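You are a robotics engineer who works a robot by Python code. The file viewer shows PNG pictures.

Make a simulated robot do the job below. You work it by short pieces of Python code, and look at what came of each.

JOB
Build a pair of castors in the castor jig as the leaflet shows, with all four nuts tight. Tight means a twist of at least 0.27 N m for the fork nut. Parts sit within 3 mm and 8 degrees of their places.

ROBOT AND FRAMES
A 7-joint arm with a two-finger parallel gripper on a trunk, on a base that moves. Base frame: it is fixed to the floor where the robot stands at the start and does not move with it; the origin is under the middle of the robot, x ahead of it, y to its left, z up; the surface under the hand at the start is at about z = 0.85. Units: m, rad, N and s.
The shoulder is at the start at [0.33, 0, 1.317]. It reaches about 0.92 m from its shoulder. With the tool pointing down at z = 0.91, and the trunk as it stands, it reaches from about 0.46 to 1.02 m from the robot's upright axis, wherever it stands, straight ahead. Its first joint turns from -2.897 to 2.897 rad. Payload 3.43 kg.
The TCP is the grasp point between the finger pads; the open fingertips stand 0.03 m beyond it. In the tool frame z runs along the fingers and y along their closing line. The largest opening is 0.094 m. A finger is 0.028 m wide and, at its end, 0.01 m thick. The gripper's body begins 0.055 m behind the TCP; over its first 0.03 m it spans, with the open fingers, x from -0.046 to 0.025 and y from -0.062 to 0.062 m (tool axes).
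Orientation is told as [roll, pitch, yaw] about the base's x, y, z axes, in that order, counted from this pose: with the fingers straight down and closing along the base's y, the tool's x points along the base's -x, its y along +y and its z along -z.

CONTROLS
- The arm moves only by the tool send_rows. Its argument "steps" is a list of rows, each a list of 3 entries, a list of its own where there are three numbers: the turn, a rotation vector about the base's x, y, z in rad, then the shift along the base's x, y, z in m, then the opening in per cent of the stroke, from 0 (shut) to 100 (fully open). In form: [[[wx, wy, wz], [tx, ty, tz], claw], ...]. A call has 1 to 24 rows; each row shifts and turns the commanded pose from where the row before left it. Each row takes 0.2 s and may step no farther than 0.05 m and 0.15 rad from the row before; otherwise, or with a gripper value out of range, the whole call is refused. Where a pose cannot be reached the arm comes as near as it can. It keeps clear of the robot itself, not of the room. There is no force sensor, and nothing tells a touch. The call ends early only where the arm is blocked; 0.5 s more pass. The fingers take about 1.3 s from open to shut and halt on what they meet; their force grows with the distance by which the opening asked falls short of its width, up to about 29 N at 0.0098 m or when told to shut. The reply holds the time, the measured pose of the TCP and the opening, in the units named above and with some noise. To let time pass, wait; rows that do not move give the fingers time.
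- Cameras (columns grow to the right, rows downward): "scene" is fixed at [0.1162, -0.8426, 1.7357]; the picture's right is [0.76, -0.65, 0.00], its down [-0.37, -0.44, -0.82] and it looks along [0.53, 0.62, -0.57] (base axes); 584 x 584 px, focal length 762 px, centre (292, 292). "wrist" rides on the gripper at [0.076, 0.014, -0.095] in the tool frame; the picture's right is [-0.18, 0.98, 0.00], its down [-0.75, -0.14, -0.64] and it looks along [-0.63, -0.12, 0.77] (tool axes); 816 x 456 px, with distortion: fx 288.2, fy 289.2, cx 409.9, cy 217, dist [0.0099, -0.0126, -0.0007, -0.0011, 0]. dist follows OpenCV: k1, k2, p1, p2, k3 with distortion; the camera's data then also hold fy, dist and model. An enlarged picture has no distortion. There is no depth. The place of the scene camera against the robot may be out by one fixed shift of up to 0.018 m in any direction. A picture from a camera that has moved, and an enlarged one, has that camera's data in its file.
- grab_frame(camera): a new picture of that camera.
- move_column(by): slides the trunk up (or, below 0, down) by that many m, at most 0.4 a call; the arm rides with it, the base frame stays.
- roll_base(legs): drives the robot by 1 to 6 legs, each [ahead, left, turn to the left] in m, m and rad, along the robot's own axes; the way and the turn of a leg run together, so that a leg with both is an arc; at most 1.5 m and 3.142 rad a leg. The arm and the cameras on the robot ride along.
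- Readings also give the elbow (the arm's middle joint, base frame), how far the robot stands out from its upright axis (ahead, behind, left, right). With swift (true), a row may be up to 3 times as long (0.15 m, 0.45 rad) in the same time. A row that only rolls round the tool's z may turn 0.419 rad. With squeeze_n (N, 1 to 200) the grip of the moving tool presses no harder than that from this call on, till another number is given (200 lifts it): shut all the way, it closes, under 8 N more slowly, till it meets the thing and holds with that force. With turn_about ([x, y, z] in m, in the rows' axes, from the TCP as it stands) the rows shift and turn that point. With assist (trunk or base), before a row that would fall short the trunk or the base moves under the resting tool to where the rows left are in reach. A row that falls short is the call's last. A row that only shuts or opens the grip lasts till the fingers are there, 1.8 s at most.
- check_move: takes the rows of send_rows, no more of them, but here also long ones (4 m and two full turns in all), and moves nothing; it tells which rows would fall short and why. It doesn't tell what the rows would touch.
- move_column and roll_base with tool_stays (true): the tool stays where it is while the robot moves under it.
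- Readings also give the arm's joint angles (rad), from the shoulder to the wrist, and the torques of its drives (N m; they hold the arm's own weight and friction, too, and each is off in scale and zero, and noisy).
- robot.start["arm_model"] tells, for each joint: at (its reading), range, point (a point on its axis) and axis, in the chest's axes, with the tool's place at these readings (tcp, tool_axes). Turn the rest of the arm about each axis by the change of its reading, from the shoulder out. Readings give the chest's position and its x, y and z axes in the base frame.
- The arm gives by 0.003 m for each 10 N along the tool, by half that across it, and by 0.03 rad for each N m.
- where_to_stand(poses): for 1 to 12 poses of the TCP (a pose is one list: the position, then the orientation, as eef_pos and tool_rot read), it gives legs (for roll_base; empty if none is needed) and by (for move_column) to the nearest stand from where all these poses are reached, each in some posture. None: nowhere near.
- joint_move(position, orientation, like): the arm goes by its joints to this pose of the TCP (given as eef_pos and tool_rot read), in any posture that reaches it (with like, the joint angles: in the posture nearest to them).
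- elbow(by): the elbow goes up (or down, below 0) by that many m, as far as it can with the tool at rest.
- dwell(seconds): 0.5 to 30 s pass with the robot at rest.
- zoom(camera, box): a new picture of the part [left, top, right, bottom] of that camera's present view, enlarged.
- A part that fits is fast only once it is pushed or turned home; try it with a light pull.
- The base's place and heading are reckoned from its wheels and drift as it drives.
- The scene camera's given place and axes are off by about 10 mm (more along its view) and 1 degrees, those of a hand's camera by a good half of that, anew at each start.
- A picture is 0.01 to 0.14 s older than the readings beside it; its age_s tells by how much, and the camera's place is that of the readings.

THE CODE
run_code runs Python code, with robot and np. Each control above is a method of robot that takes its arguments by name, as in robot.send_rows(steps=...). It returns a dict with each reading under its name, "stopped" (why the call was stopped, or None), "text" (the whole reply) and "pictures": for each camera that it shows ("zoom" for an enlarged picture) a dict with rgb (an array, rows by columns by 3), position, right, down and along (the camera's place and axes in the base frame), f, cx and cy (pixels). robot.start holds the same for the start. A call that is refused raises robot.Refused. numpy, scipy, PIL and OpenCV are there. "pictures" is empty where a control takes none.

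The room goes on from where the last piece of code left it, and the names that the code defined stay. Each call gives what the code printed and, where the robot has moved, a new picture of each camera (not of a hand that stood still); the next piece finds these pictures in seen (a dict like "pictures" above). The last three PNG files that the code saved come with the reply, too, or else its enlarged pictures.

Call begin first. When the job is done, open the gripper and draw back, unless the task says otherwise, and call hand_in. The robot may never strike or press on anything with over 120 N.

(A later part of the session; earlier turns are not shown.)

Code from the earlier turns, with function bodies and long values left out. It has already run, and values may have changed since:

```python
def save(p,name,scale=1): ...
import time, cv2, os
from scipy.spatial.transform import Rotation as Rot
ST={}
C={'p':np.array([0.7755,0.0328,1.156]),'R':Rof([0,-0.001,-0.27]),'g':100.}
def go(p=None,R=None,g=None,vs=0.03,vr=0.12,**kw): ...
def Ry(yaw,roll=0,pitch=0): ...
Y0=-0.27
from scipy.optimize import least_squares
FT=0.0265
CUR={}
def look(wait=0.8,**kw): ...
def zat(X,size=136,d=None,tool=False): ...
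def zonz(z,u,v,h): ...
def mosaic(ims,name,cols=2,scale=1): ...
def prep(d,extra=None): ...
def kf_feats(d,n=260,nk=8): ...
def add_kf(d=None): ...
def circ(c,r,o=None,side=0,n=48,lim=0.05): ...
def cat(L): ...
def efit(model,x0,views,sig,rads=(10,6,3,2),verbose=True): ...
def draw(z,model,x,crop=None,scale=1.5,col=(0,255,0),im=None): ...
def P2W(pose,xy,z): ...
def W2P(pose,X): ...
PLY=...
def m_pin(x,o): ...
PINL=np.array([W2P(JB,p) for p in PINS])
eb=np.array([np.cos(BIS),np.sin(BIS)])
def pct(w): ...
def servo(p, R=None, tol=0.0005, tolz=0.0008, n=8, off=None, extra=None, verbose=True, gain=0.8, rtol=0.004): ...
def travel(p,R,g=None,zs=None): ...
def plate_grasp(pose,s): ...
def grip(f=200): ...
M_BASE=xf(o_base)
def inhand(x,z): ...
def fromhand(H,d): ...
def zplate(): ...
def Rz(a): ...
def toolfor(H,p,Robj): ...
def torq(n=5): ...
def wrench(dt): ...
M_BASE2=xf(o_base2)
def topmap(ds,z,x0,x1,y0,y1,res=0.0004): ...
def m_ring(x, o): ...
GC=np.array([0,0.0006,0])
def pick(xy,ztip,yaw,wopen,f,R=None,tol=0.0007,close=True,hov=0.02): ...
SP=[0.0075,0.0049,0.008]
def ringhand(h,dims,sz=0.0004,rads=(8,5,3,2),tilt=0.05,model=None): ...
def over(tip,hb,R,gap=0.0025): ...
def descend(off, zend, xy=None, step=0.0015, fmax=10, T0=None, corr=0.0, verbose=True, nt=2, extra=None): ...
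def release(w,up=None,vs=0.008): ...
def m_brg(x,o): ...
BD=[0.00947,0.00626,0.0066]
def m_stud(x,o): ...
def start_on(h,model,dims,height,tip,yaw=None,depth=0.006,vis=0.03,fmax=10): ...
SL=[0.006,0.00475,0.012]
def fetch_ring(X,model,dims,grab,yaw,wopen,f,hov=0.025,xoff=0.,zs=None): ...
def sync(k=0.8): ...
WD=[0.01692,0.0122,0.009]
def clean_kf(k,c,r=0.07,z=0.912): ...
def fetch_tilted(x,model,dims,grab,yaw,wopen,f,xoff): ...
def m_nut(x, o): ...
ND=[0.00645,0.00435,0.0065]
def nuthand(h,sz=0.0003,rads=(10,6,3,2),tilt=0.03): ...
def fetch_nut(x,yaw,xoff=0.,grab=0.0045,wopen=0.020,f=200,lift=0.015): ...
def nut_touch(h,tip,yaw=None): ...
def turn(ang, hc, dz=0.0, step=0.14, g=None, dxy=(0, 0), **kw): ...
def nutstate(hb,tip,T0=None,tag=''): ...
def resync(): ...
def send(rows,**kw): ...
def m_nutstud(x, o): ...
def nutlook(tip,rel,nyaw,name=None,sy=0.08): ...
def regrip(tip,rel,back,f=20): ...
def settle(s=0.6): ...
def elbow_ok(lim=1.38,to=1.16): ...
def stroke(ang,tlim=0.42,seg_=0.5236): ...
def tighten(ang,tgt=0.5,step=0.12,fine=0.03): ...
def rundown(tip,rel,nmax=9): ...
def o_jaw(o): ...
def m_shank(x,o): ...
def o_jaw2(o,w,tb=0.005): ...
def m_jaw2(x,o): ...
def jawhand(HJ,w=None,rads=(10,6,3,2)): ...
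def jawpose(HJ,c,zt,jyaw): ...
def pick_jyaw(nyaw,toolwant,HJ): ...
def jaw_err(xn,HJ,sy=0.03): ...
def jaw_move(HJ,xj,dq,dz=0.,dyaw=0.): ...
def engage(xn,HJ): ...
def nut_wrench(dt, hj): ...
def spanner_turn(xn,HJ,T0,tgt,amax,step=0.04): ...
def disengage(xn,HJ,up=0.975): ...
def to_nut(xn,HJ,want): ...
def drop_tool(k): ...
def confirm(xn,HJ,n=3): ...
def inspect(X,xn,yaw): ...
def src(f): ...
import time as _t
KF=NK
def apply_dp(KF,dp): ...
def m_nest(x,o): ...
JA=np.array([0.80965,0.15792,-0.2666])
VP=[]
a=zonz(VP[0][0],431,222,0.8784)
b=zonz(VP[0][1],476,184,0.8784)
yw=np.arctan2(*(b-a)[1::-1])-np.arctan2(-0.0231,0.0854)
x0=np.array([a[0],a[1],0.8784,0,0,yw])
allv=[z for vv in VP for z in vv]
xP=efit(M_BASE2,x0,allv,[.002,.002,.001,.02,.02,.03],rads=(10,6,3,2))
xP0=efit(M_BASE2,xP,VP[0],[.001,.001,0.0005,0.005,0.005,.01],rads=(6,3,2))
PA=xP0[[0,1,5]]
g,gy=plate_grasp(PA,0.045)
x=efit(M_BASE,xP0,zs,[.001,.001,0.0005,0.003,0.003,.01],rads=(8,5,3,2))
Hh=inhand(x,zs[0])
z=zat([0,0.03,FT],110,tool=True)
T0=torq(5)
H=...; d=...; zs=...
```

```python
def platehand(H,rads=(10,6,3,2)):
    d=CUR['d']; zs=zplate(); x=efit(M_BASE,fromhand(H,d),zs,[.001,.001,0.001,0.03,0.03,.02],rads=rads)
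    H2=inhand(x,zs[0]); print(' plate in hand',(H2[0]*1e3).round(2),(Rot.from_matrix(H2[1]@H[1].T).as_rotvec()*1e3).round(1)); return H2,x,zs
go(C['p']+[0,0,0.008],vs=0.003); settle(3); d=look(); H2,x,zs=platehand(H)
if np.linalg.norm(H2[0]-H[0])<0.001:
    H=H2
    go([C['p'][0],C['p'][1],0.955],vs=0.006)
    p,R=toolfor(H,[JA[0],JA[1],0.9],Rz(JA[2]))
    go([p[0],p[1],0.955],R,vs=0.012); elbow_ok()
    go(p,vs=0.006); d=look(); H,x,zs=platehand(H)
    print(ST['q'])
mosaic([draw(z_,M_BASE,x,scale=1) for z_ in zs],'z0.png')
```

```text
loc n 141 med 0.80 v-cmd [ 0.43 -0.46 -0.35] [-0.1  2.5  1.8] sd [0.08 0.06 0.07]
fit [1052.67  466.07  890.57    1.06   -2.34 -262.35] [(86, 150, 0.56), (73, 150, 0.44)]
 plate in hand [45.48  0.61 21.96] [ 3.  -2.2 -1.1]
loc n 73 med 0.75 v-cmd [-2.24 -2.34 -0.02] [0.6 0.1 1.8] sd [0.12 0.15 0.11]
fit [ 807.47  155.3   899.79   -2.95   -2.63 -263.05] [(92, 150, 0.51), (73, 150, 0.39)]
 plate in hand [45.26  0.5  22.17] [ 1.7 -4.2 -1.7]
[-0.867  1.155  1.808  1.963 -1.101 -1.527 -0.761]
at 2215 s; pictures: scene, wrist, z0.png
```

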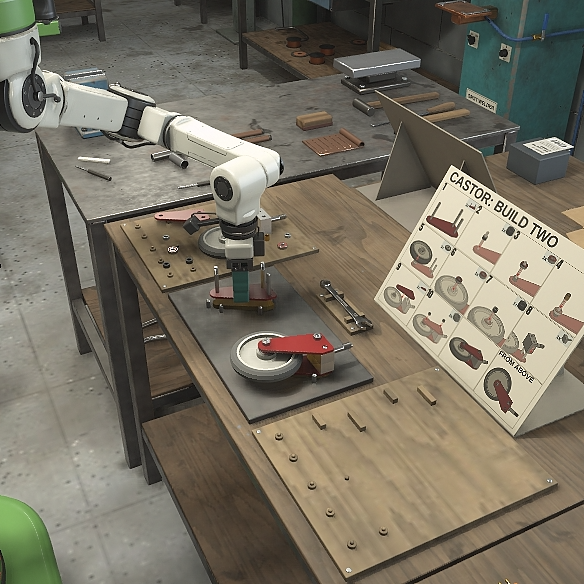

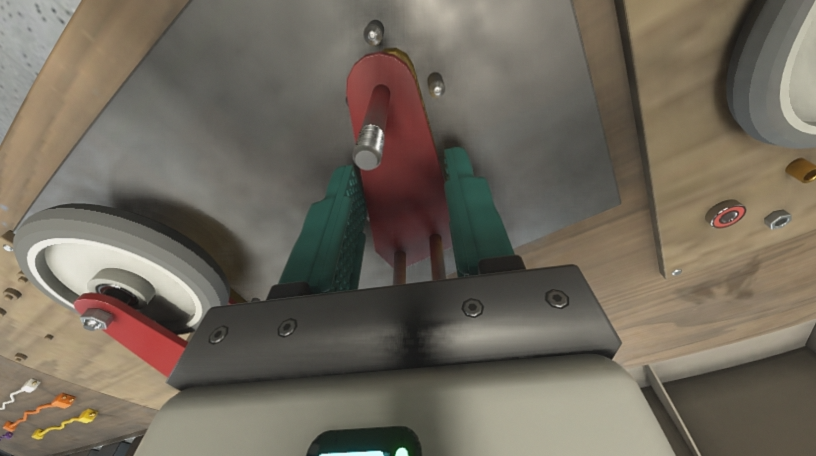

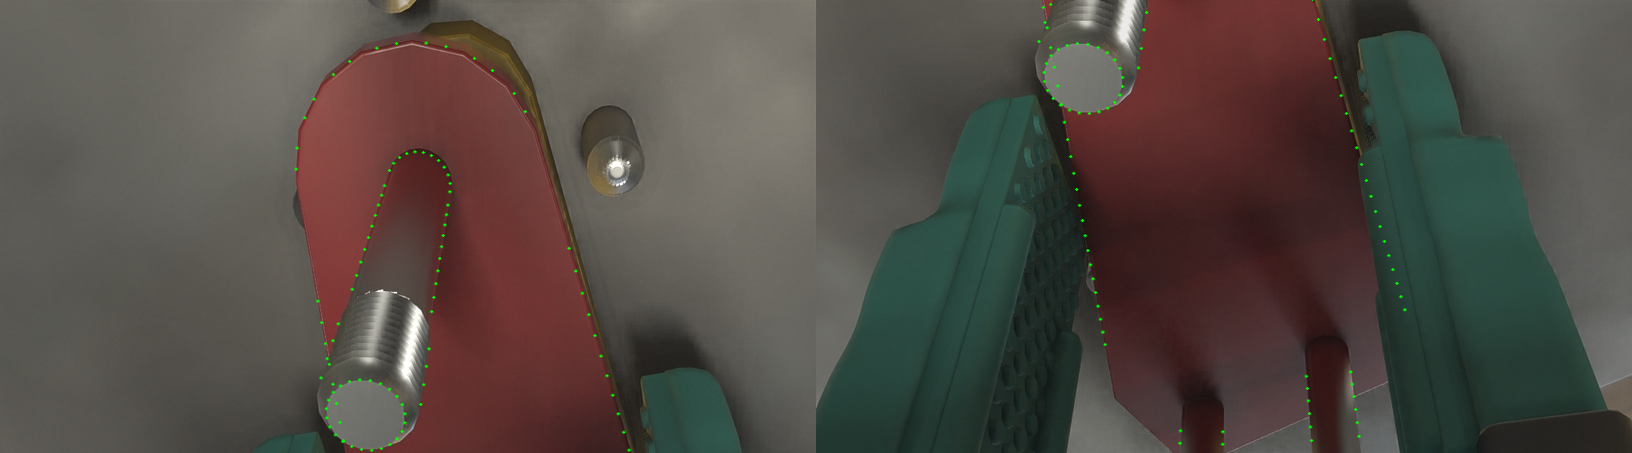

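```python
sync(0.8)
p,R=toolfor(H,[JA[0],JA[1],0.8915],Rz(JA[2]))
go(p,R,vs=0.004)
e=servo([JA[0],JA[1],0.8915],R,off=H[0],tol=0.0004,tolz=0.0008,n=6)
d=CUR['d']; add_kf()
H,x,zs=platehand(H)
z0=zat(P2W(JA,(0,0),0.882),190)
def m_nest3(x,o): return cat([circ(P2W(x[:3],pl,x[3]),0.004,n=24) for pl in PINL[:3]]+[circ(P2W(x[:3],pl,0.884),0.001,n=8) for pl in PINL[:3]])
def m_nest3(x,o): return cat([m_pin([*P2W(x[:3],pl,x[3]),0.004],o) for pl in PINL[:2]])
xx=efit(m_nest3,[*JA,0.8808],[z0],[.001,.001,0,0],rads=(10,6,3,2))
print('plate - nest',(x[:2]-xx[:2])*1e3,x[5]-JA[2])
mosaic([draw(z0,m_nest,xx,scale=1,im=draw(z0,M_BASE,x,scale=1),col=(255,0,255)),draw(zs[1],m_nest,xx,scale=1,im=draw(zs[1],M_BASE,x,scale=1),col=(255,0,255))],'z0.png')
```

```text
servo 0 [-0.08  0.06  0.3 ] [-1.6 -2.3  3.6] n 80 sd 0.14
fit [ 809.47  158.37  891.69    5.95    0.22 -265.17] [(87, 150, 0.28), (71, 150, 0.52)]
 plate in hand [45.58  0.75 22.27] [-4.9  6.   2.2]
fit [ 809.49  157.48 -266.6   880.8 ] [(53, 68, 0.6)]
plate - nest [-0.0224  0.8897] 0.0014298833356291007
at 2216 s; pictures: scene, wrist, z0.png
```

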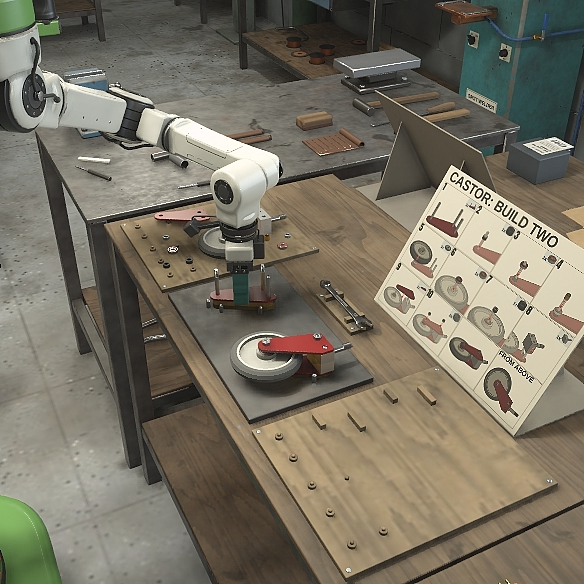

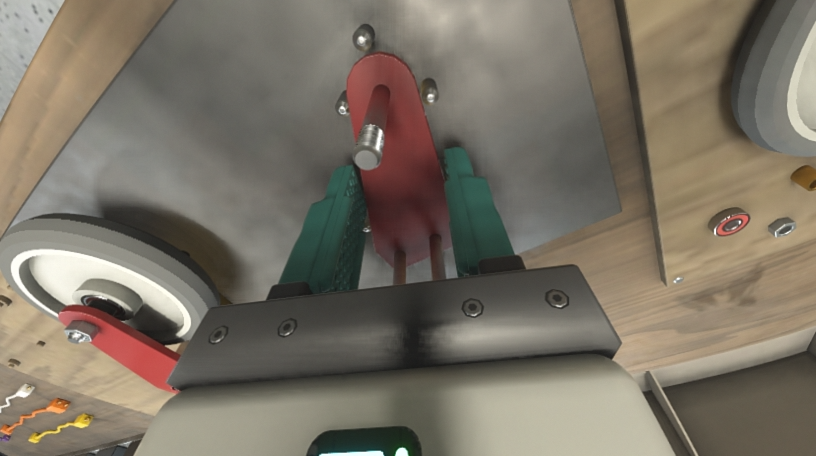

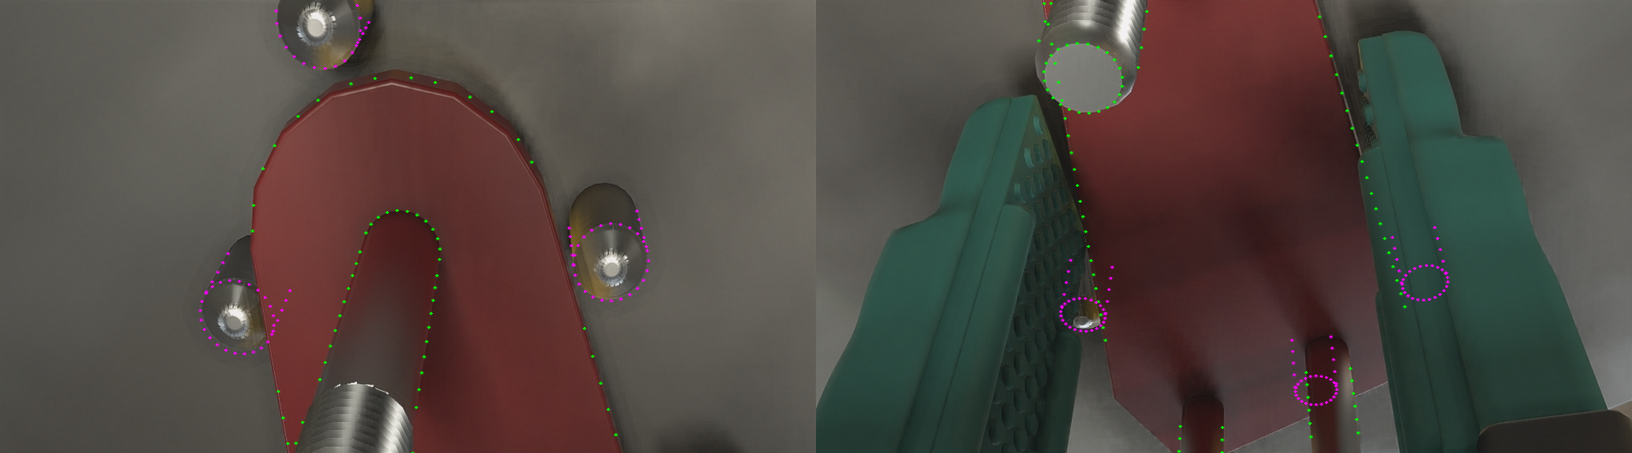

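```python
tg=np.array([0.8095,0.1576])
e=servo([*tg,0.8905],C['R'],off=H[0],tol=0.0004,tolz=0.001,n=4)
ok,T0=descend(H[0],0.8803,tg,step=0.001,fmax=6,corr=0.4)
print(ok)
H2,x,zs=platehand(H)
z0=zat(P2W(JA,(0,0),0.882),190)
xx=efit(m_nest3,[*JA,0.8808],[z0],[.001,.001,0,0],rads=(10,6,3,2))
print('plate - nest',(x[:2]-xx[:2])*1e3,x[5]-JA[2])
mosaic([draw(z0,m_nest,xx,scale=1,im=draw(z0,M_BASE,x,scale=1),col=(255,0,255)),draw(zs[1],m_nest,xx,scale=1,im=draw(zs[1],M_BASE,x,scale=1),col=(255,0,255))],'z0.png')
```

```text
servo 0 [-0.02  0.77  1.22] [-1.5 -2.3  3.7] n 178 sd 0.03
 servo 1 [ 0.26 -0.54 -0.55] [-2.3 -2.4  3.5] n 171 sd 0.05
 servo 2 [ 0.28 -0.54 -0.52] [-2.1 -2.4  3.5] n 171 sd 0.05
 servo 3 [-0.19  0.17 -0.16] [-2.5 -2.2  3.6] n 175 sd 0.05
  at [ -0.07   0.09 889.58] lag 0.30 F [ 0.7 -1.3 -1.5] w 0.0453
  at [  0.06   0.08 888.85] lag 0.57 F [-0.  -0.2 -1. ] w 0.0453
  at [ -0.35   0.67 887.92] lag 0.63 F [ 0.7 -1.  -0.5] w 0.0453
  at [ -0.19   0.67 886.23] lag -0.08 F [-0.4  0.5 -1.8] w 0.0453
  at [ -0.6    0.02 885.47] lag 0.20 F [ 0.6 -0.7 -0.7] w 0.0453
  at [ -0.38  -0.   883.81] lag -0.48 F [-1.1 -1.3 -1.2] w 0.0453
  at [ -0.3   -0.04 883.1 ] lag -0.20 F [-0.4 -0.2 -0.7] w 0.0453
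  at [  0.1    0.01 882.2 ] lag -0.10 F [ 1.3 -1.  -0.9] w 0.0453
  at [  0.27   0.08 881.24] lag -0.05 F [-0.1 -1.4 -2.3] w 0.0453
  at [  0.32   0.2  880.28] lag -0.09 F [-0.8  0.4 -0.4] w 0.0453
True
fit [ 809.85  157.78  880.44    4.86    2.66 -265.52] [(85, 150, 0.32), (72, 150, 0.53)]
 plate in hand [45.55  0.75 22.11] [0.2 1.4 0.1]
fit [ 809.67  157.59 -266.6   880.8 ] [(47, 68, 0.5)]
plate - nest [0.1797 0.1939] 0.001080591870159353
at 2237 s; pictures: scene, wrist, z0.png
```

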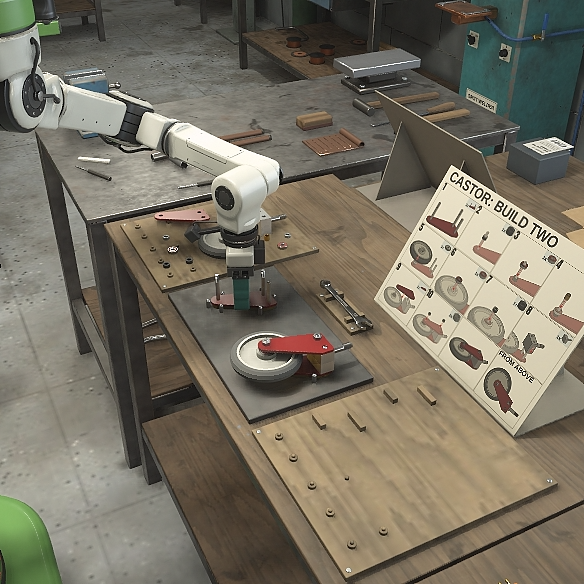

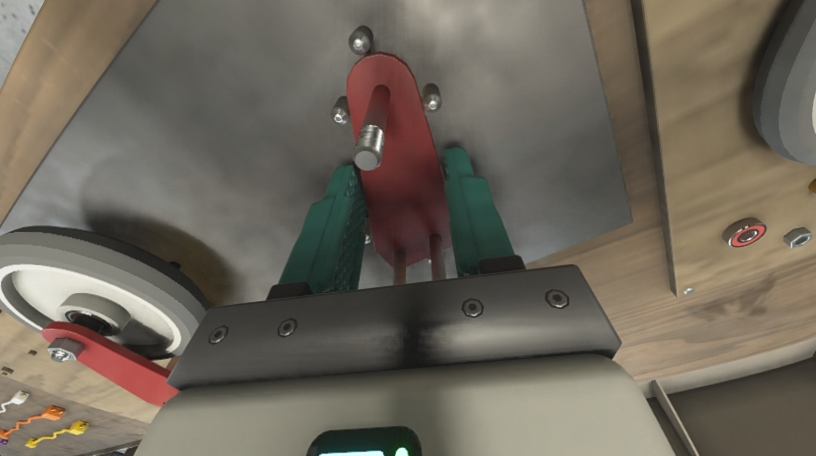

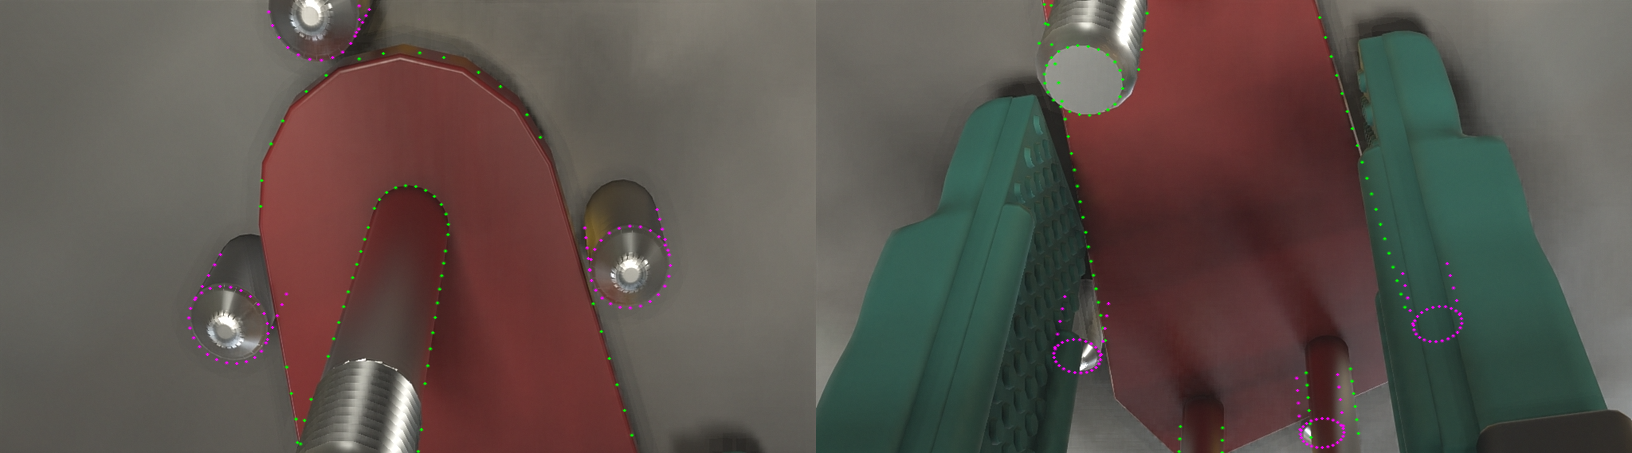

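```python
go(C['p']+[0,0,-0.0006],vs=0.002); print(wrench(torq(4)-T0).round(1))
release(0.060)
d=look(); zs=zplate(); x=efit(M_BASE,x,zs,[.001,.001,0.001,0.01,0.01,.02],rads=(10,6,3,2))
go([C['p'][0],C['p'][1],0.975],vs=0.008)
go([x[0],x[1],0.972],Ry(Y0),pct(0.03)); d=look(); sync(0.5); add_kf(); clean_kf(d,x[:3],0.02,0.93)
zz=[zat(P2W(JA,(0,0),0.905),136),zat(P2W(JA,(0.085,-0.035),0.905),160)]
xB=efit(M_BASE2,x,zz,[.001,.001,0.0005,0.005,0.005,.01],rads=(10,6,3,2))
TIP=np.array([xB[0],xB[1],0.9372])
xs=efit(m_stud,[*TIP,0.05],[zz[0]],[.001,.001,.001,0],rads=(10,6,3,2))
mosaic([draw(z_,M_BASE2,xB,scale=1) for z_ in zz]+[draw(zz[0],m_stud,xs,scale=1)],'z0.png')
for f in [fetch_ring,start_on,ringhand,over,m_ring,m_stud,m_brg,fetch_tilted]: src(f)
print(SP,SL,BD,WD,ND)
```

```text
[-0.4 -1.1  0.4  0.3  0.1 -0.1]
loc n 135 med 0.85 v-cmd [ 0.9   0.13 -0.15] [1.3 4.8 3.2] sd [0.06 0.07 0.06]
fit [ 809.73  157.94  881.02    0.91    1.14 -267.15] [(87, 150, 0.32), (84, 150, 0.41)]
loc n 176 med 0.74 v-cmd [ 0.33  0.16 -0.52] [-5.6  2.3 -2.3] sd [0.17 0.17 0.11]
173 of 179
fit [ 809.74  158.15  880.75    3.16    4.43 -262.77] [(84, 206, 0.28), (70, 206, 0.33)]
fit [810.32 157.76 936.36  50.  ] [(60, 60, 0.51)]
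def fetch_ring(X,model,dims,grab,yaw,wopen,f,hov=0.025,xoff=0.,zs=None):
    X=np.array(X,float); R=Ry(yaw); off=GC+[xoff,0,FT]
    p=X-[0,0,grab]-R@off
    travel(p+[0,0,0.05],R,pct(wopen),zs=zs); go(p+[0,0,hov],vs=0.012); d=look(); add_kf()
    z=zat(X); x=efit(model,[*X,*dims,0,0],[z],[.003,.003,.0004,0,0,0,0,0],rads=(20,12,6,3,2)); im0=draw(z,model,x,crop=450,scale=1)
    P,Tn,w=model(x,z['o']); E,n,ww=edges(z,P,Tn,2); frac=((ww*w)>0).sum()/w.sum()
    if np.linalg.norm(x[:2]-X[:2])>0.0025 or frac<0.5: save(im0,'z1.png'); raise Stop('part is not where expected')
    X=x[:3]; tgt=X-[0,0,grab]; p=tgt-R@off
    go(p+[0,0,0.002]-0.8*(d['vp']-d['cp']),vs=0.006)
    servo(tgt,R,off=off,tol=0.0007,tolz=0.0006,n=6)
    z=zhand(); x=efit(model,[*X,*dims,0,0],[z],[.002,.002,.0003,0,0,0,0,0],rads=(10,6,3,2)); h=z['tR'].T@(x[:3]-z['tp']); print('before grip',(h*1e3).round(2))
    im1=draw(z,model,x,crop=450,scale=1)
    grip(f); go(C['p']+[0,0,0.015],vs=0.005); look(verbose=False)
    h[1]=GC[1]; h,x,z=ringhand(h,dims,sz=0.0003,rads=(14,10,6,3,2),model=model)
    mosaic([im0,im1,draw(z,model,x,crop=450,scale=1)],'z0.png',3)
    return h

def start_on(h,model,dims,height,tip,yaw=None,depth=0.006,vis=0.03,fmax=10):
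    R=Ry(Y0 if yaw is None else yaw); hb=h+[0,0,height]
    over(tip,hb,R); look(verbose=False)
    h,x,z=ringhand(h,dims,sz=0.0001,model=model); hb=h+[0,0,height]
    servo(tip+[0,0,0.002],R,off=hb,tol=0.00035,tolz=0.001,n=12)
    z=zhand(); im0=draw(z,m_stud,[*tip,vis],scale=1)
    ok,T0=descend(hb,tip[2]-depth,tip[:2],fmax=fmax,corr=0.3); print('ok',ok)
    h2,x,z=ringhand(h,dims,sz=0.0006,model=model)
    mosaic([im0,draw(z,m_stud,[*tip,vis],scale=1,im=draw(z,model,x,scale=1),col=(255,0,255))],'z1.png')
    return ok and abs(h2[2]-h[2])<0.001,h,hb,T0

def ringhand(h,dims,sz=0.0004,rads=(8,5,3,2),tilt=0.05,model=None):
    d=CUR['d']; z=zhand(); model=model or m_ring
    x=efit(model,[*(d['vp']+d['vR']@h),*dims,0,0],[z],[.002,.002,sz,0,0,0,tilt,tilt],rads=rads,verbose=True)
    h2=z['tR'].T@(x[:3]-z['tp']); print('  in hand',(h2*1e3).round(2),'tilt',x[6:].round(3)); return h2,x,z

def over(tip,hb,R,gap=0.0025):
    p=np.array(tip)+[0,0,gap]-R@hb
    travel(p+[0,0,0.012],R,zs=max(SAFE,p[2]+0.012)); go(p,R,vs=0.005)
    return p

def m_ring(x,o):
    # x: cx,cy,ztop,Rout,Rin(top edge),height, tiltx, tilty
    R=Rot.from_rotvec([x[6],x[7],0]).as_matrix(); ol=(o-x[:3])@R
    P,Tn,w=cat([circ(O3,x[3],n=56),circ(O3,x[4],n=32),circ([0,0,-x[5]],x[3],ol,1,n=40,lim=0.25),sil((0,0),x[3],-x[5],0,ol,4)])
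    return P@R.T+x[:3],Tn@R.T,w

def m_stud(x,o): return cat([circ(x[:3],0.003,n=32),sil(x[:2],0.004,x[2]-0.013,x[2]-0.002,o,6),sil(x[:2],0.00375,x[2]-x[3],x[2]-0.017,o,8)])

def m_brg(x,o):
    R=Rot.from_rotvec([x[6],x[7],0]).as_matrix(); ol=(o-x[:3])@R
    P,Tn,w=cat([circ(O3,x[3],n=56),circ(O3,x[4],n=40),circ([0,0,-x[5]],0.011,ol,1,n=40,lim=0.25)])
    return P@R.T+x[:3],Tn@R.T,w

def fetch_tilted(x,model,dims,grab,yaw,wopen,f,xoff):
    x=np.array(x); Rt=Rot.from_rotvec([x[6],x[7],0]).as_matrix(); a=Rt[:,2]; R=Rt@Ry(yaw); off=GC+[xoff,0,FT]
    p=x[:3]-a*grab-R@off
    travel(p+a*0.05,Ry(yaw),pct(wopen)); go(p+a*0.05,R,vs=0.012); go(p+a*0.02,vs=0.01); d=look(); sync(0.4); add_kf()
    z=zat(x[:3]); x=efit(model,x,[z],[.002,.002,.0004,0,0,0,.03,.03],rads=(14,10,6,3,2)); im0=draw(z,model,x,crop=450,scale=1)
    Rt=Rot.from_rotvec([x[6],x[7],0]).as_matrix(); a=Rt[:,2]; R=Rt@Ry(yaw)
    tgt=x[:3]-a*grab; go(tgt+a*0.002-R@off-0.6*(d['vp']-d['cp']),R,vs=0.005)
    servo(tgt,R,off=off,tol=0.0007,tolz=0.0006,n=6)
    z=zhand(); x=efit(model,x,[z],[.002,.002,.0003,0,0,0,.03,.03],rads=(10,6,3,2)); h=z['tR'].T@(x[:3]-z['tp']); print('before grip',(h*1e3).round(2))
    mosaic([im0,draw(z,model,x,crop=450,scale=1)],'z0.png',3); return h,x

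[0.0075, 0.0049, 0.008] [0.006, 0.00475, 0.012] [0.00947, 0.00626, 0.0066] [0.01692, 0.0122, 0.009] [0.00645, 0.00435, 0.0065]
at 2246 s; pictures: scene, wrist, z0.png
```

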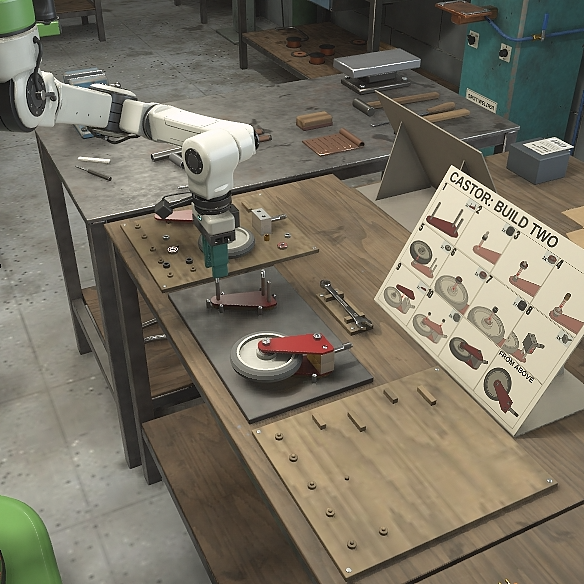

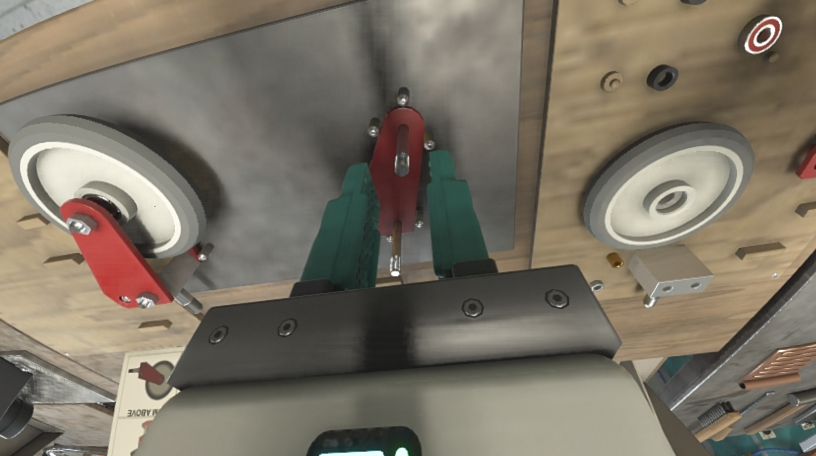

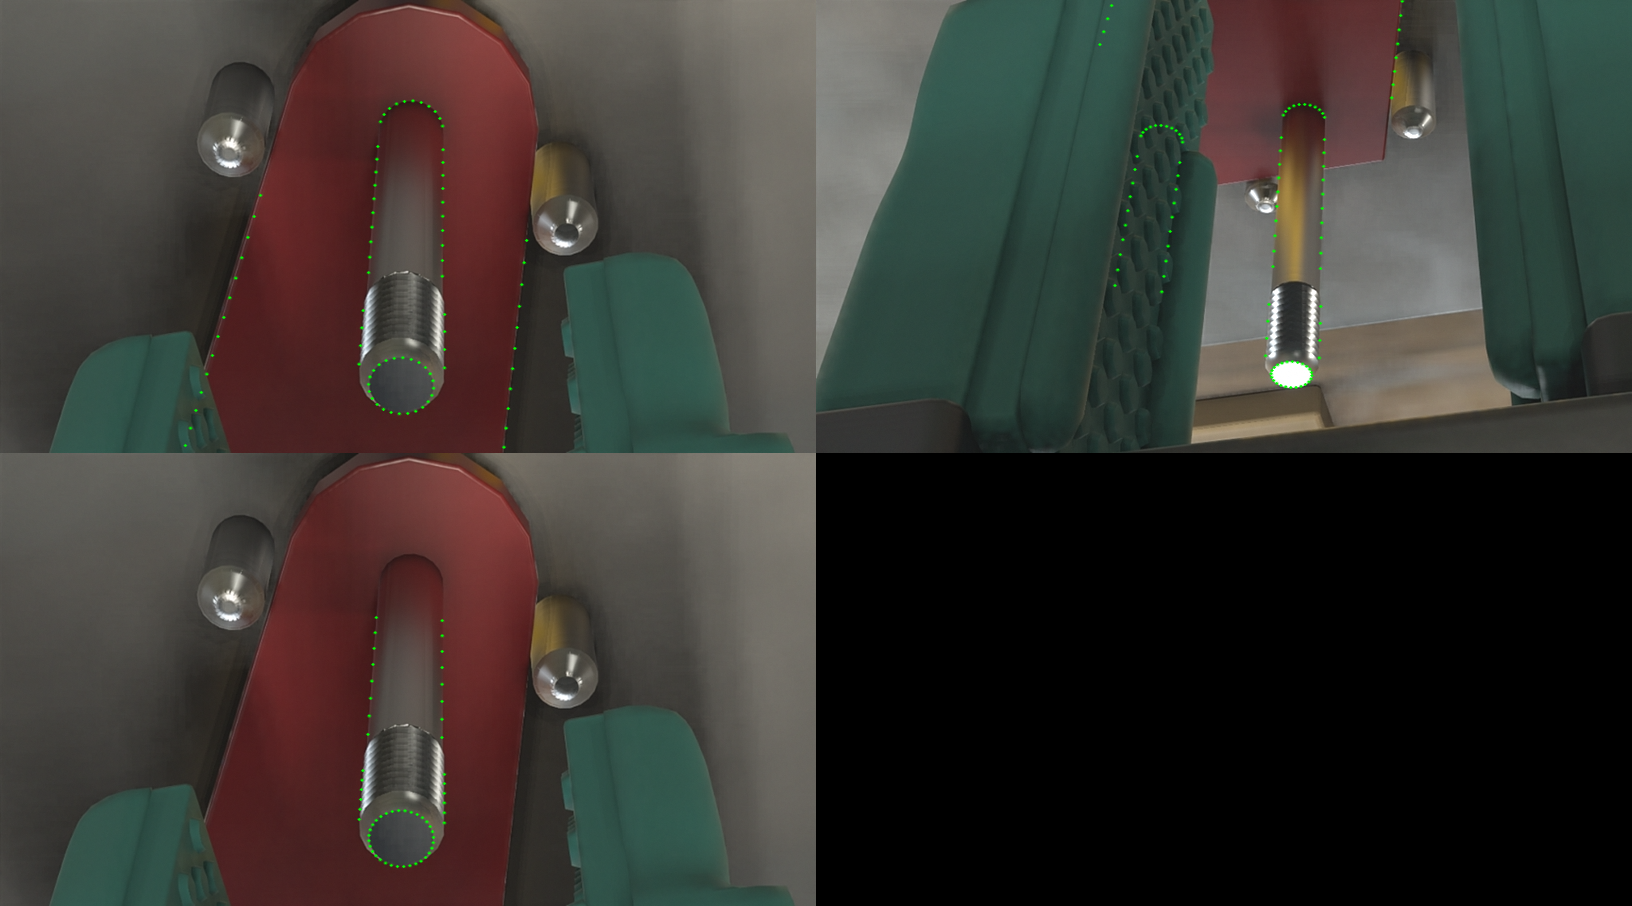

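```python
xs=efit(m_stud,[xB[0],xB[1],0.9372,0.05],[zz[0]],[.001,.001,0,0],rads=(10,6,3,2)); TIP=xs[:3].copy()
PARTS={'sp1':(0.859,0.328,0.8705),'sp2':(0.814,0.346,0.8705),'b1':(0.857,0.386,0.8695),'n1':(0.877,0.443,0.869)}
VS={k:[] for k in PARTS}
travel([0.85,0.34,0.985],Ry(Y0),pct(0.09))
for p,yw,ks in [((0.85,0.335,0.945),Y0,('sp1','sp2','b1')),((0.85,0.37,0.945),0.9,('sp1','sp2','b1')),((0.885,0.43,0.945),0.9,('n1',)),((0.885,0.425,0.945),Y0,('n1',))]:
    elbow_ok(); go(p,Ry(yw),vs=0.02); d=look(); sync(0.3); add_kf()
    for k in ks: VS[k].append(zat(PARTS[k],110))
def cc(z): return z['rgb'][:,180:636]
mosaic([cc(VS[k][i]) for i in (0,1) for k in PARTS],'z0.png',4)
```

```text
fit [809.9 158.  937.2  50. ] [(60, 60, 0.59)]
loc n 174 med 0.85 v-cmd [ 0.08 -0.26  1.57] [-5.5  1.9  0.1] sd [0.14 0.14 0.13]
loc n 142 med 0.69 v-cmd [0.24 1.35 0.51] [-1.1  0.7  0.1] sd [0.15 0.17 0.19]
loc n 102 med 0.88 v-cmd [ 0.39 -0.23  0.52] [-0.2  0.5  0.2] sd [0.14 0.15 0.28]
loc n 251 med 0.55 v-cmd [ 0.13 -0.9   1.33] [2.  0.7 1.8] sd [0.12 0.11 0.08]
at 2258 s; pictures: scene, wrist, z0.png
```

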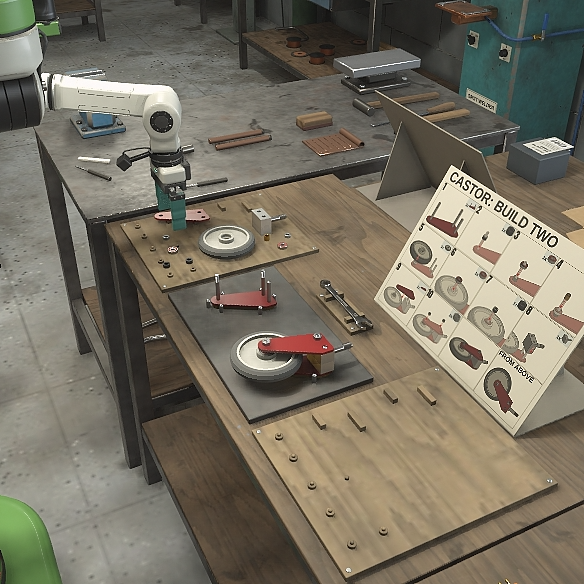

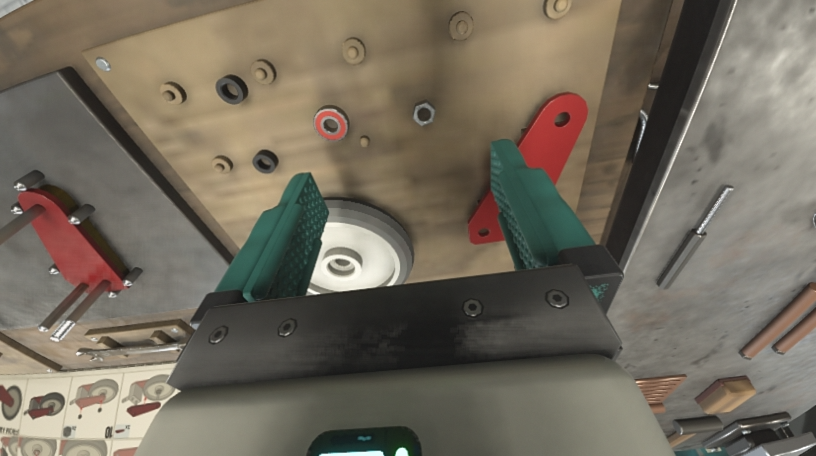

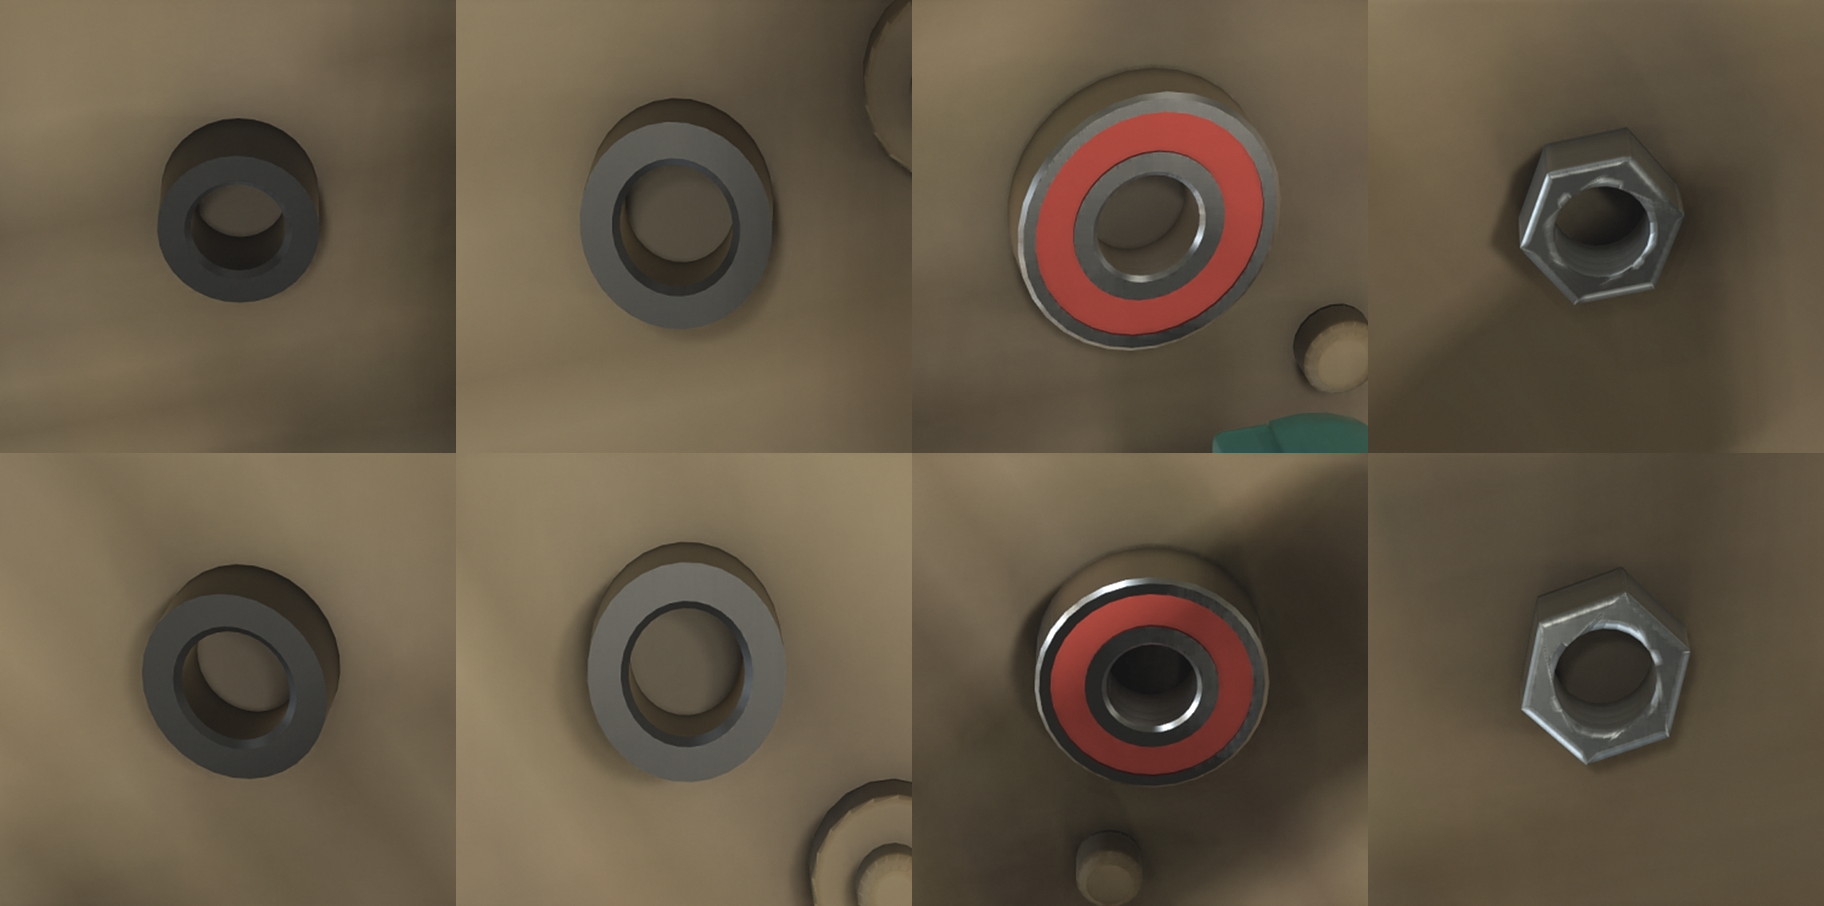

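```python
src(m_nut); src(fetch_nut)
XP={}
for k,mod,dims in [('sp1',m_ring,SP),('sp2',m_ring,SP),('b1',m_brg,BD)]:
    X0=zonz(VS[k][0],*{'sp1':(180+239,228),'sp2':(180+220,226),'b1':(180+237,225)}[k],PARTS[k][2])
    XP[k]=efit(mod,[*X0,*dims,0,0],VS[k],[.002,.002,.001,0,0,0,.05,.05],rads=(14,10,6,3,2))
OBS={'p1':(0.855,0.528,.0065),'p2':(0.843,0.480,.0065),'p3':(0.828,0.421,.0065),'p4':(0.814,0.368,.0065),'p5':(0.799,0.310,.0065),'p6':(0.846,0.297,.0065),'p7':(0.877,0.398,.003),
 'wheel':(0.958,0.327,0.0635),'sp1':(*XP['sp1'][:2],.0075),'sp2':(*XP['sp2'][:2],.0075),'b1':(*XP['b1'][:2],.011),'n1':(0.877,0.443,.0075)}
def clearance(c,yaw,w,skip=(),xoff=0,th=0.012):
    out=[]
    for k,(x,y,r) in OBS.items():
        if k in skip: continue
        q=W2P(np.array([c[0],c[1],yaw]),(x,y)); q[0]-=xoff
        dx=max(abs(q[0])-0.014,0); dy=max(abs(q[1])-(w/2+th),0)
        out.append((np.hypot(dx,dy)-r,k))
    return min(out)
for k,w in [('sp1',0.028),('sp2',0.028),('b1',0.031)]:
    print(k,[(round(y,2),round(clearance(XP[k],y,w,(k,))[0]*1e3,1),clearance(XP[k],y,w,(k,))[1]) for y in np.arange(-1.87,1.4,0.2)])
im=topmap(KF[-4:],0.866,0.78,0.92,0.27,0.55,0.00025)
for k,(x,y,r) in OBS.items(): cv2.circle(im,(int((0.55-y)/0.00025),int((0.92-x)/0.00025)),int(r/0.00025),(0,255,0),1)
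save(im,'z0.png')
```

```text
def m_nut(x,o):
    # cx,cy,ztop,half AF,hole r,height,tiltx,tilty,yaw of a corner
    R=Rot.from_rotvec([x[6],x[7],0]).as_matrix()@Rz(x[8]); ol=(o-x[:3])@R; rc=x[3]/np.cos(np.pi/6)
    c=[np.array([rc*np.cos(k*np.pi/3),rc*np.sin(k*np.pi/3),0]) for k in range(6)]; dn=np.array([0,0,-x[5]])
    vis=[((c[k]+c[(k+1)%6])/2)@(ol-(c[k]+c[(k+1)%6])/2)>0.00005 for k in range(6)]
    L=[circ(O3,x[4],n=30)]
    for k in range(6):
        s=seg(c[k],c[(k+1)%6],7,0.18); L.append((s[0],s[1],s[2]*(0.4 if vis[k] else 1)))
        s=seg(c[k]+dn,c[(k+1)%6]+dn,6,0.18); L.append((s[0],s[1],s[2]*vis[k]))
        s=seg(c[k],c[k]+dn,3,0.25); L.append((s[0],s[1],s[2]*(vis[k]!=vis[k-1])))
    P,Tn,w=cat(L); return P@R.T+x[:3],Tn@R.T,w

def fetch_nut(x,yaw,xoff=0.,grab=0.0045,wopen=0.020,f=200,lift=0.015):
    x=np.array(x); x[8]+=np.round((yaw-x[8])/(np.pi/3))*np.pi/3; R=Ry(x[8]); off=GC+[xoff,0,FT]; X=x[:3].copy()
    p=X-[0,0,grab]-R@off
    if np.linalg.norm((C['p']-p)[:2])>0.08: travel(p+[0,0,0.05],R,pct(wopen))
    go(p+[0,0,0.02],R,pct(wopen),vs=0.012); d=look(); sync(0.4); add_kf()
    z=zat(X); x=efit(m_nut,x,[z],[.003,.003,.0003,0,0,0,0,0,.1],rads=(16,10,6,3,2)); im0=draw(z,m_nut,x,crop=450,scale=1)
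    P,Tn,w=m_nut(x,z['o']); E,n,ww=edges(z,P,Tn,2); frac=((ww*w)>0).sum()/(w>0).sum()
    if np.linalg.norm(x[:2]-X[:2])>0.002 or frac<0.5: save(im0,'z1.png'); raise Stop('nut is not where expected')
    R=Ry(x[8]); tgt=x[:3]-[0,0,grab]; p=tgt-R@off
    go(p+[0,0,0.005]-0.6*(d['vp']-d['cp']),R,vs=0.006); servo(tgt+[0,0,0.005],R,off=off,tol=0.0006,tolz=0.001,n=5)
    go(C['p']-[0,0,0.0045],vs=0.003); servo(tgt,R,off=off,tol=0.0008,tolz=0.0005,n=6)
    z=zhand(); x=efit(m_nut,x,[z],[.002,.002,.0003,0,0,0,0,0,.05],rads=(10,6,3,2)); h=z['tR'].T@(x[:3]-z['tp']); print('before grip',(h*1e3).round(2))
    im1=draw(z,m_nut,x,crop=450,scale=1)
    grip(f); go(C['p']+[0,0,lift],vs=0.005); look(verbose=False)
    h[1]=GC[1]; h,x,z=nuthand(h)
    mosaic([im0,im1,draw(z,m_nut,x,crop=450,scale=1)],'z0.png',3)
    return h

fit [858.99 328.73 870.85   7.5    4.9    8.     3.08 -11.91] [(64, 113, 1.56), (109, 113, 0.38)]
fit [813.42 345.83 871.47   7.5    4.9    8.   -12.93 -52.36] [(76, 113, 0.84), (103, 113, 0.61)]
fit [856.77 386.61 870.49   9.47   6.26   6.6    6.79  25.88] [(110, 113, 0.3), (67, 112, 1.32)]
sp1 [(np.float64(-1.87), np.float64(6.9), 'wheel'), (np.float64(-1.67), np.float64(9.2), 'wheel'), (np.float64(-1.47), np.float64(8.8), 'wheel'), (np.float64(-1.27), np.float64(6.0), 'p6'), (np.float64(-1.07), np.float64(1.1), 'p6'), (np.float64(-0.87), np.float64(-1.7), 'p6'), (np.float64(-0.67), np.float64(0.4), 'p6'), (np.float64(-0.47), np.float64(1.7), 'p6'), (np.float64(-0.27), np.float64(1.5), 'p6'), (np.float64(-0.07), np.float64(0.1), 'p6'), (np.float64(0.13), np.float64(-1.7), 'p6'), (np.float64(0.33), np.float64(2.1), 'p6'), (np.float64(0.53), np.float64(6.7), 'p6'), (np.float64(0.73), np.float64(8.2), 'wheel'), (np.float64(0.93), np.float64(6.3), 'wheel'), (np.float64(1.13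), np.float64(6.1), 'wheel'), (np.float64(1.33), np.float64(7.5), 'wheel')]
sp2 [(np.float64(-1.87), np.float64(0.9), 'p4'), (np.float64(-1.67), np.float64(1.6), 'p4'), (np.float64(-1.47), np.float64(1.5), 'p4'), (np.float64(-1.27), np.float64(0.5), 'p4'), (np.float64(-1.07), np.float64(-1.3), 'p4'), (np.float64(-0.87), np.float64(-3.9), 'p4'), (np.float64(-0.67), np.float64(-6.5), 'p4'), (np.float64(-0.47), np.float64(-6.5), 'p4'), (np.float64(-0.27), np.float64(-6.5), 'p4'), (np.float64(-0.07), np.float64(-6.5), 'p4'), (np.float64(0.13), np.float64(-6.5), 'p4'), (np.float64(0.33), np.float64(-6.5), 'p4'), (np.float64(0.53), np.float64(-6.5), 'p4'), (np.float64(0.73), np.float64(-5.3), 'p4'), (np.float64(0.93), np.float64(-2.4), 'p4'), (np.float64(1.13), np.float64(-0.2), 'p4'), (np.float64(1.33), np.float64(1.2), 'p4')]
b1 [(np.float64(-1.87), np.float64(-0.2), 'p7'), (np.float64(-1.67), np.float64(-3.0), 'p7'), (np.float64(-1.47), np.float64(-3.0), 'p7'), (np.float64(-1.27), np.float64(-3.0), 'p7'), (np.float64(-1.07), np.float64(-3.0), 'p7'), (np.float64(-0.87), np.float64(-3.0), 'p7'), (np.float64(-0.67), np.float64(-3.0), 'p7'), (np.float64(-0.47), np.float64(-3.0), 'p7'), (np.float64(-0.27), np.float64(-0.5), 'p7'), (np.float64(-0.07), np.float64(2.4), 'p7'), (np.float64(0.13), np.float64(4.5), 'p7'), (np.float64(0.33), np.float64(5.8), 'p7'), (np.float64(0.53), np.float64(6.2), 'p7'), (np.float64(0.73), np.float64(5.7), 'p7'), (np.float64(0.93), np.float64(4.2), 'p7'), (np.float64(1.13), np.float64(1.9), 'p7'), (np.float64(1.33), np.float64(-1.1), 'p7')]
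at 2258 s; pictures: z0.png
```

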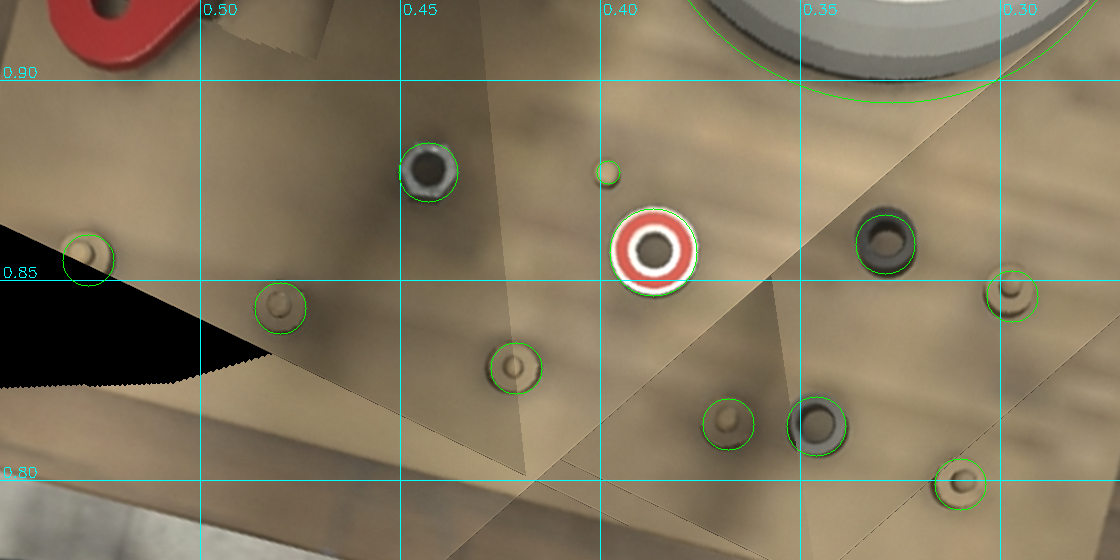

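```python
t0=_t.time()
old=[(k['vp'].copy(),k['vR'].copy()) for k in KF]
for it in range(2):
    TRK=build_map3(KF,nper=200)
    he,dp,X,e,ci,pi,sd=run_ba_fix(KF,TRK,sp=0.0009,sr=0.0025)
    apply_dp(KF,dp)
    print(len(KF),len(TRK),'med',np.median(e),np.percentile(e,90),len(X),len(e),_t.time()-t0); print(np.bincount(ci))
print(np.array([np.r_[(k['vp']-o[0])*1e3,Rot.from_matrix(k['vR']@o[1].T).as_rotvec()*1e3] for k,o in zip(KF,old)]).round(1))
for nm,(z0_,z1_) in [('tray/jig',(0.860,0.865)),('bench',(0.849,0.855))]:
    m_=(X[:,2]>z0_)&(X[:,2]<z1_); A=np.c_[X[m_,0]-0.9,X[m_,1]-0.3,np.ones(m_.sum())]
    s=least_squares(lambda c:A@c-X[m_,2],[0,0,X[m_,2].mean()],loss='soft_l1',f_scale=0.0002); print(nm,m_.sum(),s.x*1e3,np.median(np.abs(s.fun))*1e3)
```

```text
33 1101 med 0.26745414294623193 1.0613291074227575 1101 6095 92.50038957595825
[204 268 199 176 197 218 246 190 161 286 300 286 232 174 142 192 225 268 101 101 138 138 141  45 137 158 111 174 200 164 212 110 201]
33 1130 med 0.2664269619124512 1.091320870090894 1130 6239 165.9025731086731
[217 265 202 178 195 223 234 187 171 295 308 293 254 181 145 189 213 273 107 112 142 144 148  58 139 165 107 183 207 172 213 119 200]
[[-0.2  0.1  0.2 -0.2  0.   0.3]
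 [-0.2  0.3 -0.1 -0.8 -0.6  0. ]
 [-0.3  0.1  0.1  0.1 -0.6  0.6]
 [-0.2  0.3  0.1  0.1 -0.8 -0.2]
 [-0.2  0.1  0.   0.8 -0.4  0.7]
 [-0.1  0.2  0.1  0.3  0.4  0.3]
 [-0.3  0.1 -0.2 -0.4 -1.3  0.3]
 [-0.1  0.1 -0.1  0.3 -0.6 -0.4]
 [-0.2  0.  -0.1  0.7 -0.8 -0.4]
 [-0.1 -0.   0.   0.9  0.1  0.6]
 [-0.2 -0.  -0.   0.8 -0.2  1.1]
 [-0.1  0.  -0.1  0.8 -0.1  0.4]
 [ 0.   0.2 -0.1  0.1  0.5  0. ]
 [-0.   0.1 -0.   0.4  0.4  0.3]
 [-0.3 -0.  -0.1  0.4 -1.1  0.5]
 [-0.2 -0.2 -0.2  1.3 -1.1  1.5]
 [-0.3  0.1 -0.1  0.2 -1.2  0.4]
 [-0.2 -0.2  0.   1.7 -0.1  0.7]
 [ 0.1 -0.2 -0.2  1.   0.9  0.8]
 [-0.  -0.2 -0.4  1.2 -0.7  0.3]
 [-0.2  0.1 -0.4  2.  -2.3  0.7]
 [-0.1  0.1 -0.3 -0.5 -0.9  0.3]
 [-0.2  0.2  0.1  0.4 -0.1  1.3]
 [ 0.3 -0.5 -0.7  1.9 -0.3  1. ]
 [ 0.1  0.3  0.7  2.   1.  -0. ]
 [ 0.2  0.1  0.  -0.5 -0.  -0.3]
 [ 0.2  0.5  0.3  0.9  1.6  0.2]
 [ 0.3  0.4 -0.1 -0.6  0.3  1.3]
 [-0.2  0.  -0.1  0.4 -1.1  0.1]
 [-0.3  0.1 -0.1 -0.6 -1.7  0.2]
 [-0.1  0.1  0.2  0.8  0.9  0.2]
 [-0.1  0.1  0.1  0.5 -0.1 -0.1]
 [-0.1  0.  -0.1  1.   0.1 -0.3]]
tray/jig 709 [ -3.0873  -0.7766 862.8165] 0.5761204336923731
bench 328 [ -0.6233   2.1806 852.5617] 0.3961756322045651
at 2258 s; pictures: none, as the robot has not moved
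```

```python
for k in KF: prep(k,k.get('extra'))
for k in KF: kf_feats(k)
clean_kf(KF[27],TIP,0.02,0.93); clean_kf(KF[28],TIP,0.02,0.93)
print([len(k['X']) for k in KF])
X=XP['sp1'][:3].copy(); X[2]=0.8709
elbow_ok()
h=fetch_ring(X,m_ring,SP,0.006,0.63,0.028,15,zs=0.945)
```

```text
134 of 143
171 of 177
[96, 152, 258, 260, 260, 225, 156, 237, 231, 228, 260, 260, 260, 257, 256, 260, 234, 260, 260, 260, 191, 256, 260, 260, 158, 259, 111, 134, 171, 152, 259, 178, 151]
loc n 77 med 1.00 v-cmd [ 0.33 -0.04  1.47] [ 1.5 -0.9  0. ] sd [0.13 0.13 0.23]
fit [859.11 328.82 870.51   7.5    4.9    8.     0.     0.  ] [(107, 113, 0.29)]
 servo 0 [ 0.77 -0.14  2.23] [ 1.6 -1.8  0.5] n 149 sd 0.12
 servo 1 [ 0.42 -0.01  0.  ] [ 0.6 -1.8  0.4] n 134 sd 0.13
fit [859.13 328.76 870.38   7.5    4.9    8.     0.     0.  ] [(109, 113, 0.38)]
before grip [ 0.35  0.79 20.64]
grip w 0.014
fit [859.5  327.98 884.6    7.5    4.9    8.     1.37   3.7 ] [(57, 113, 0.36)]
  in hand [-0.17  0.66 20.69] tilt [0.001 0.004]
at 2269 s; pictures: scene, wrist, z0.png
```

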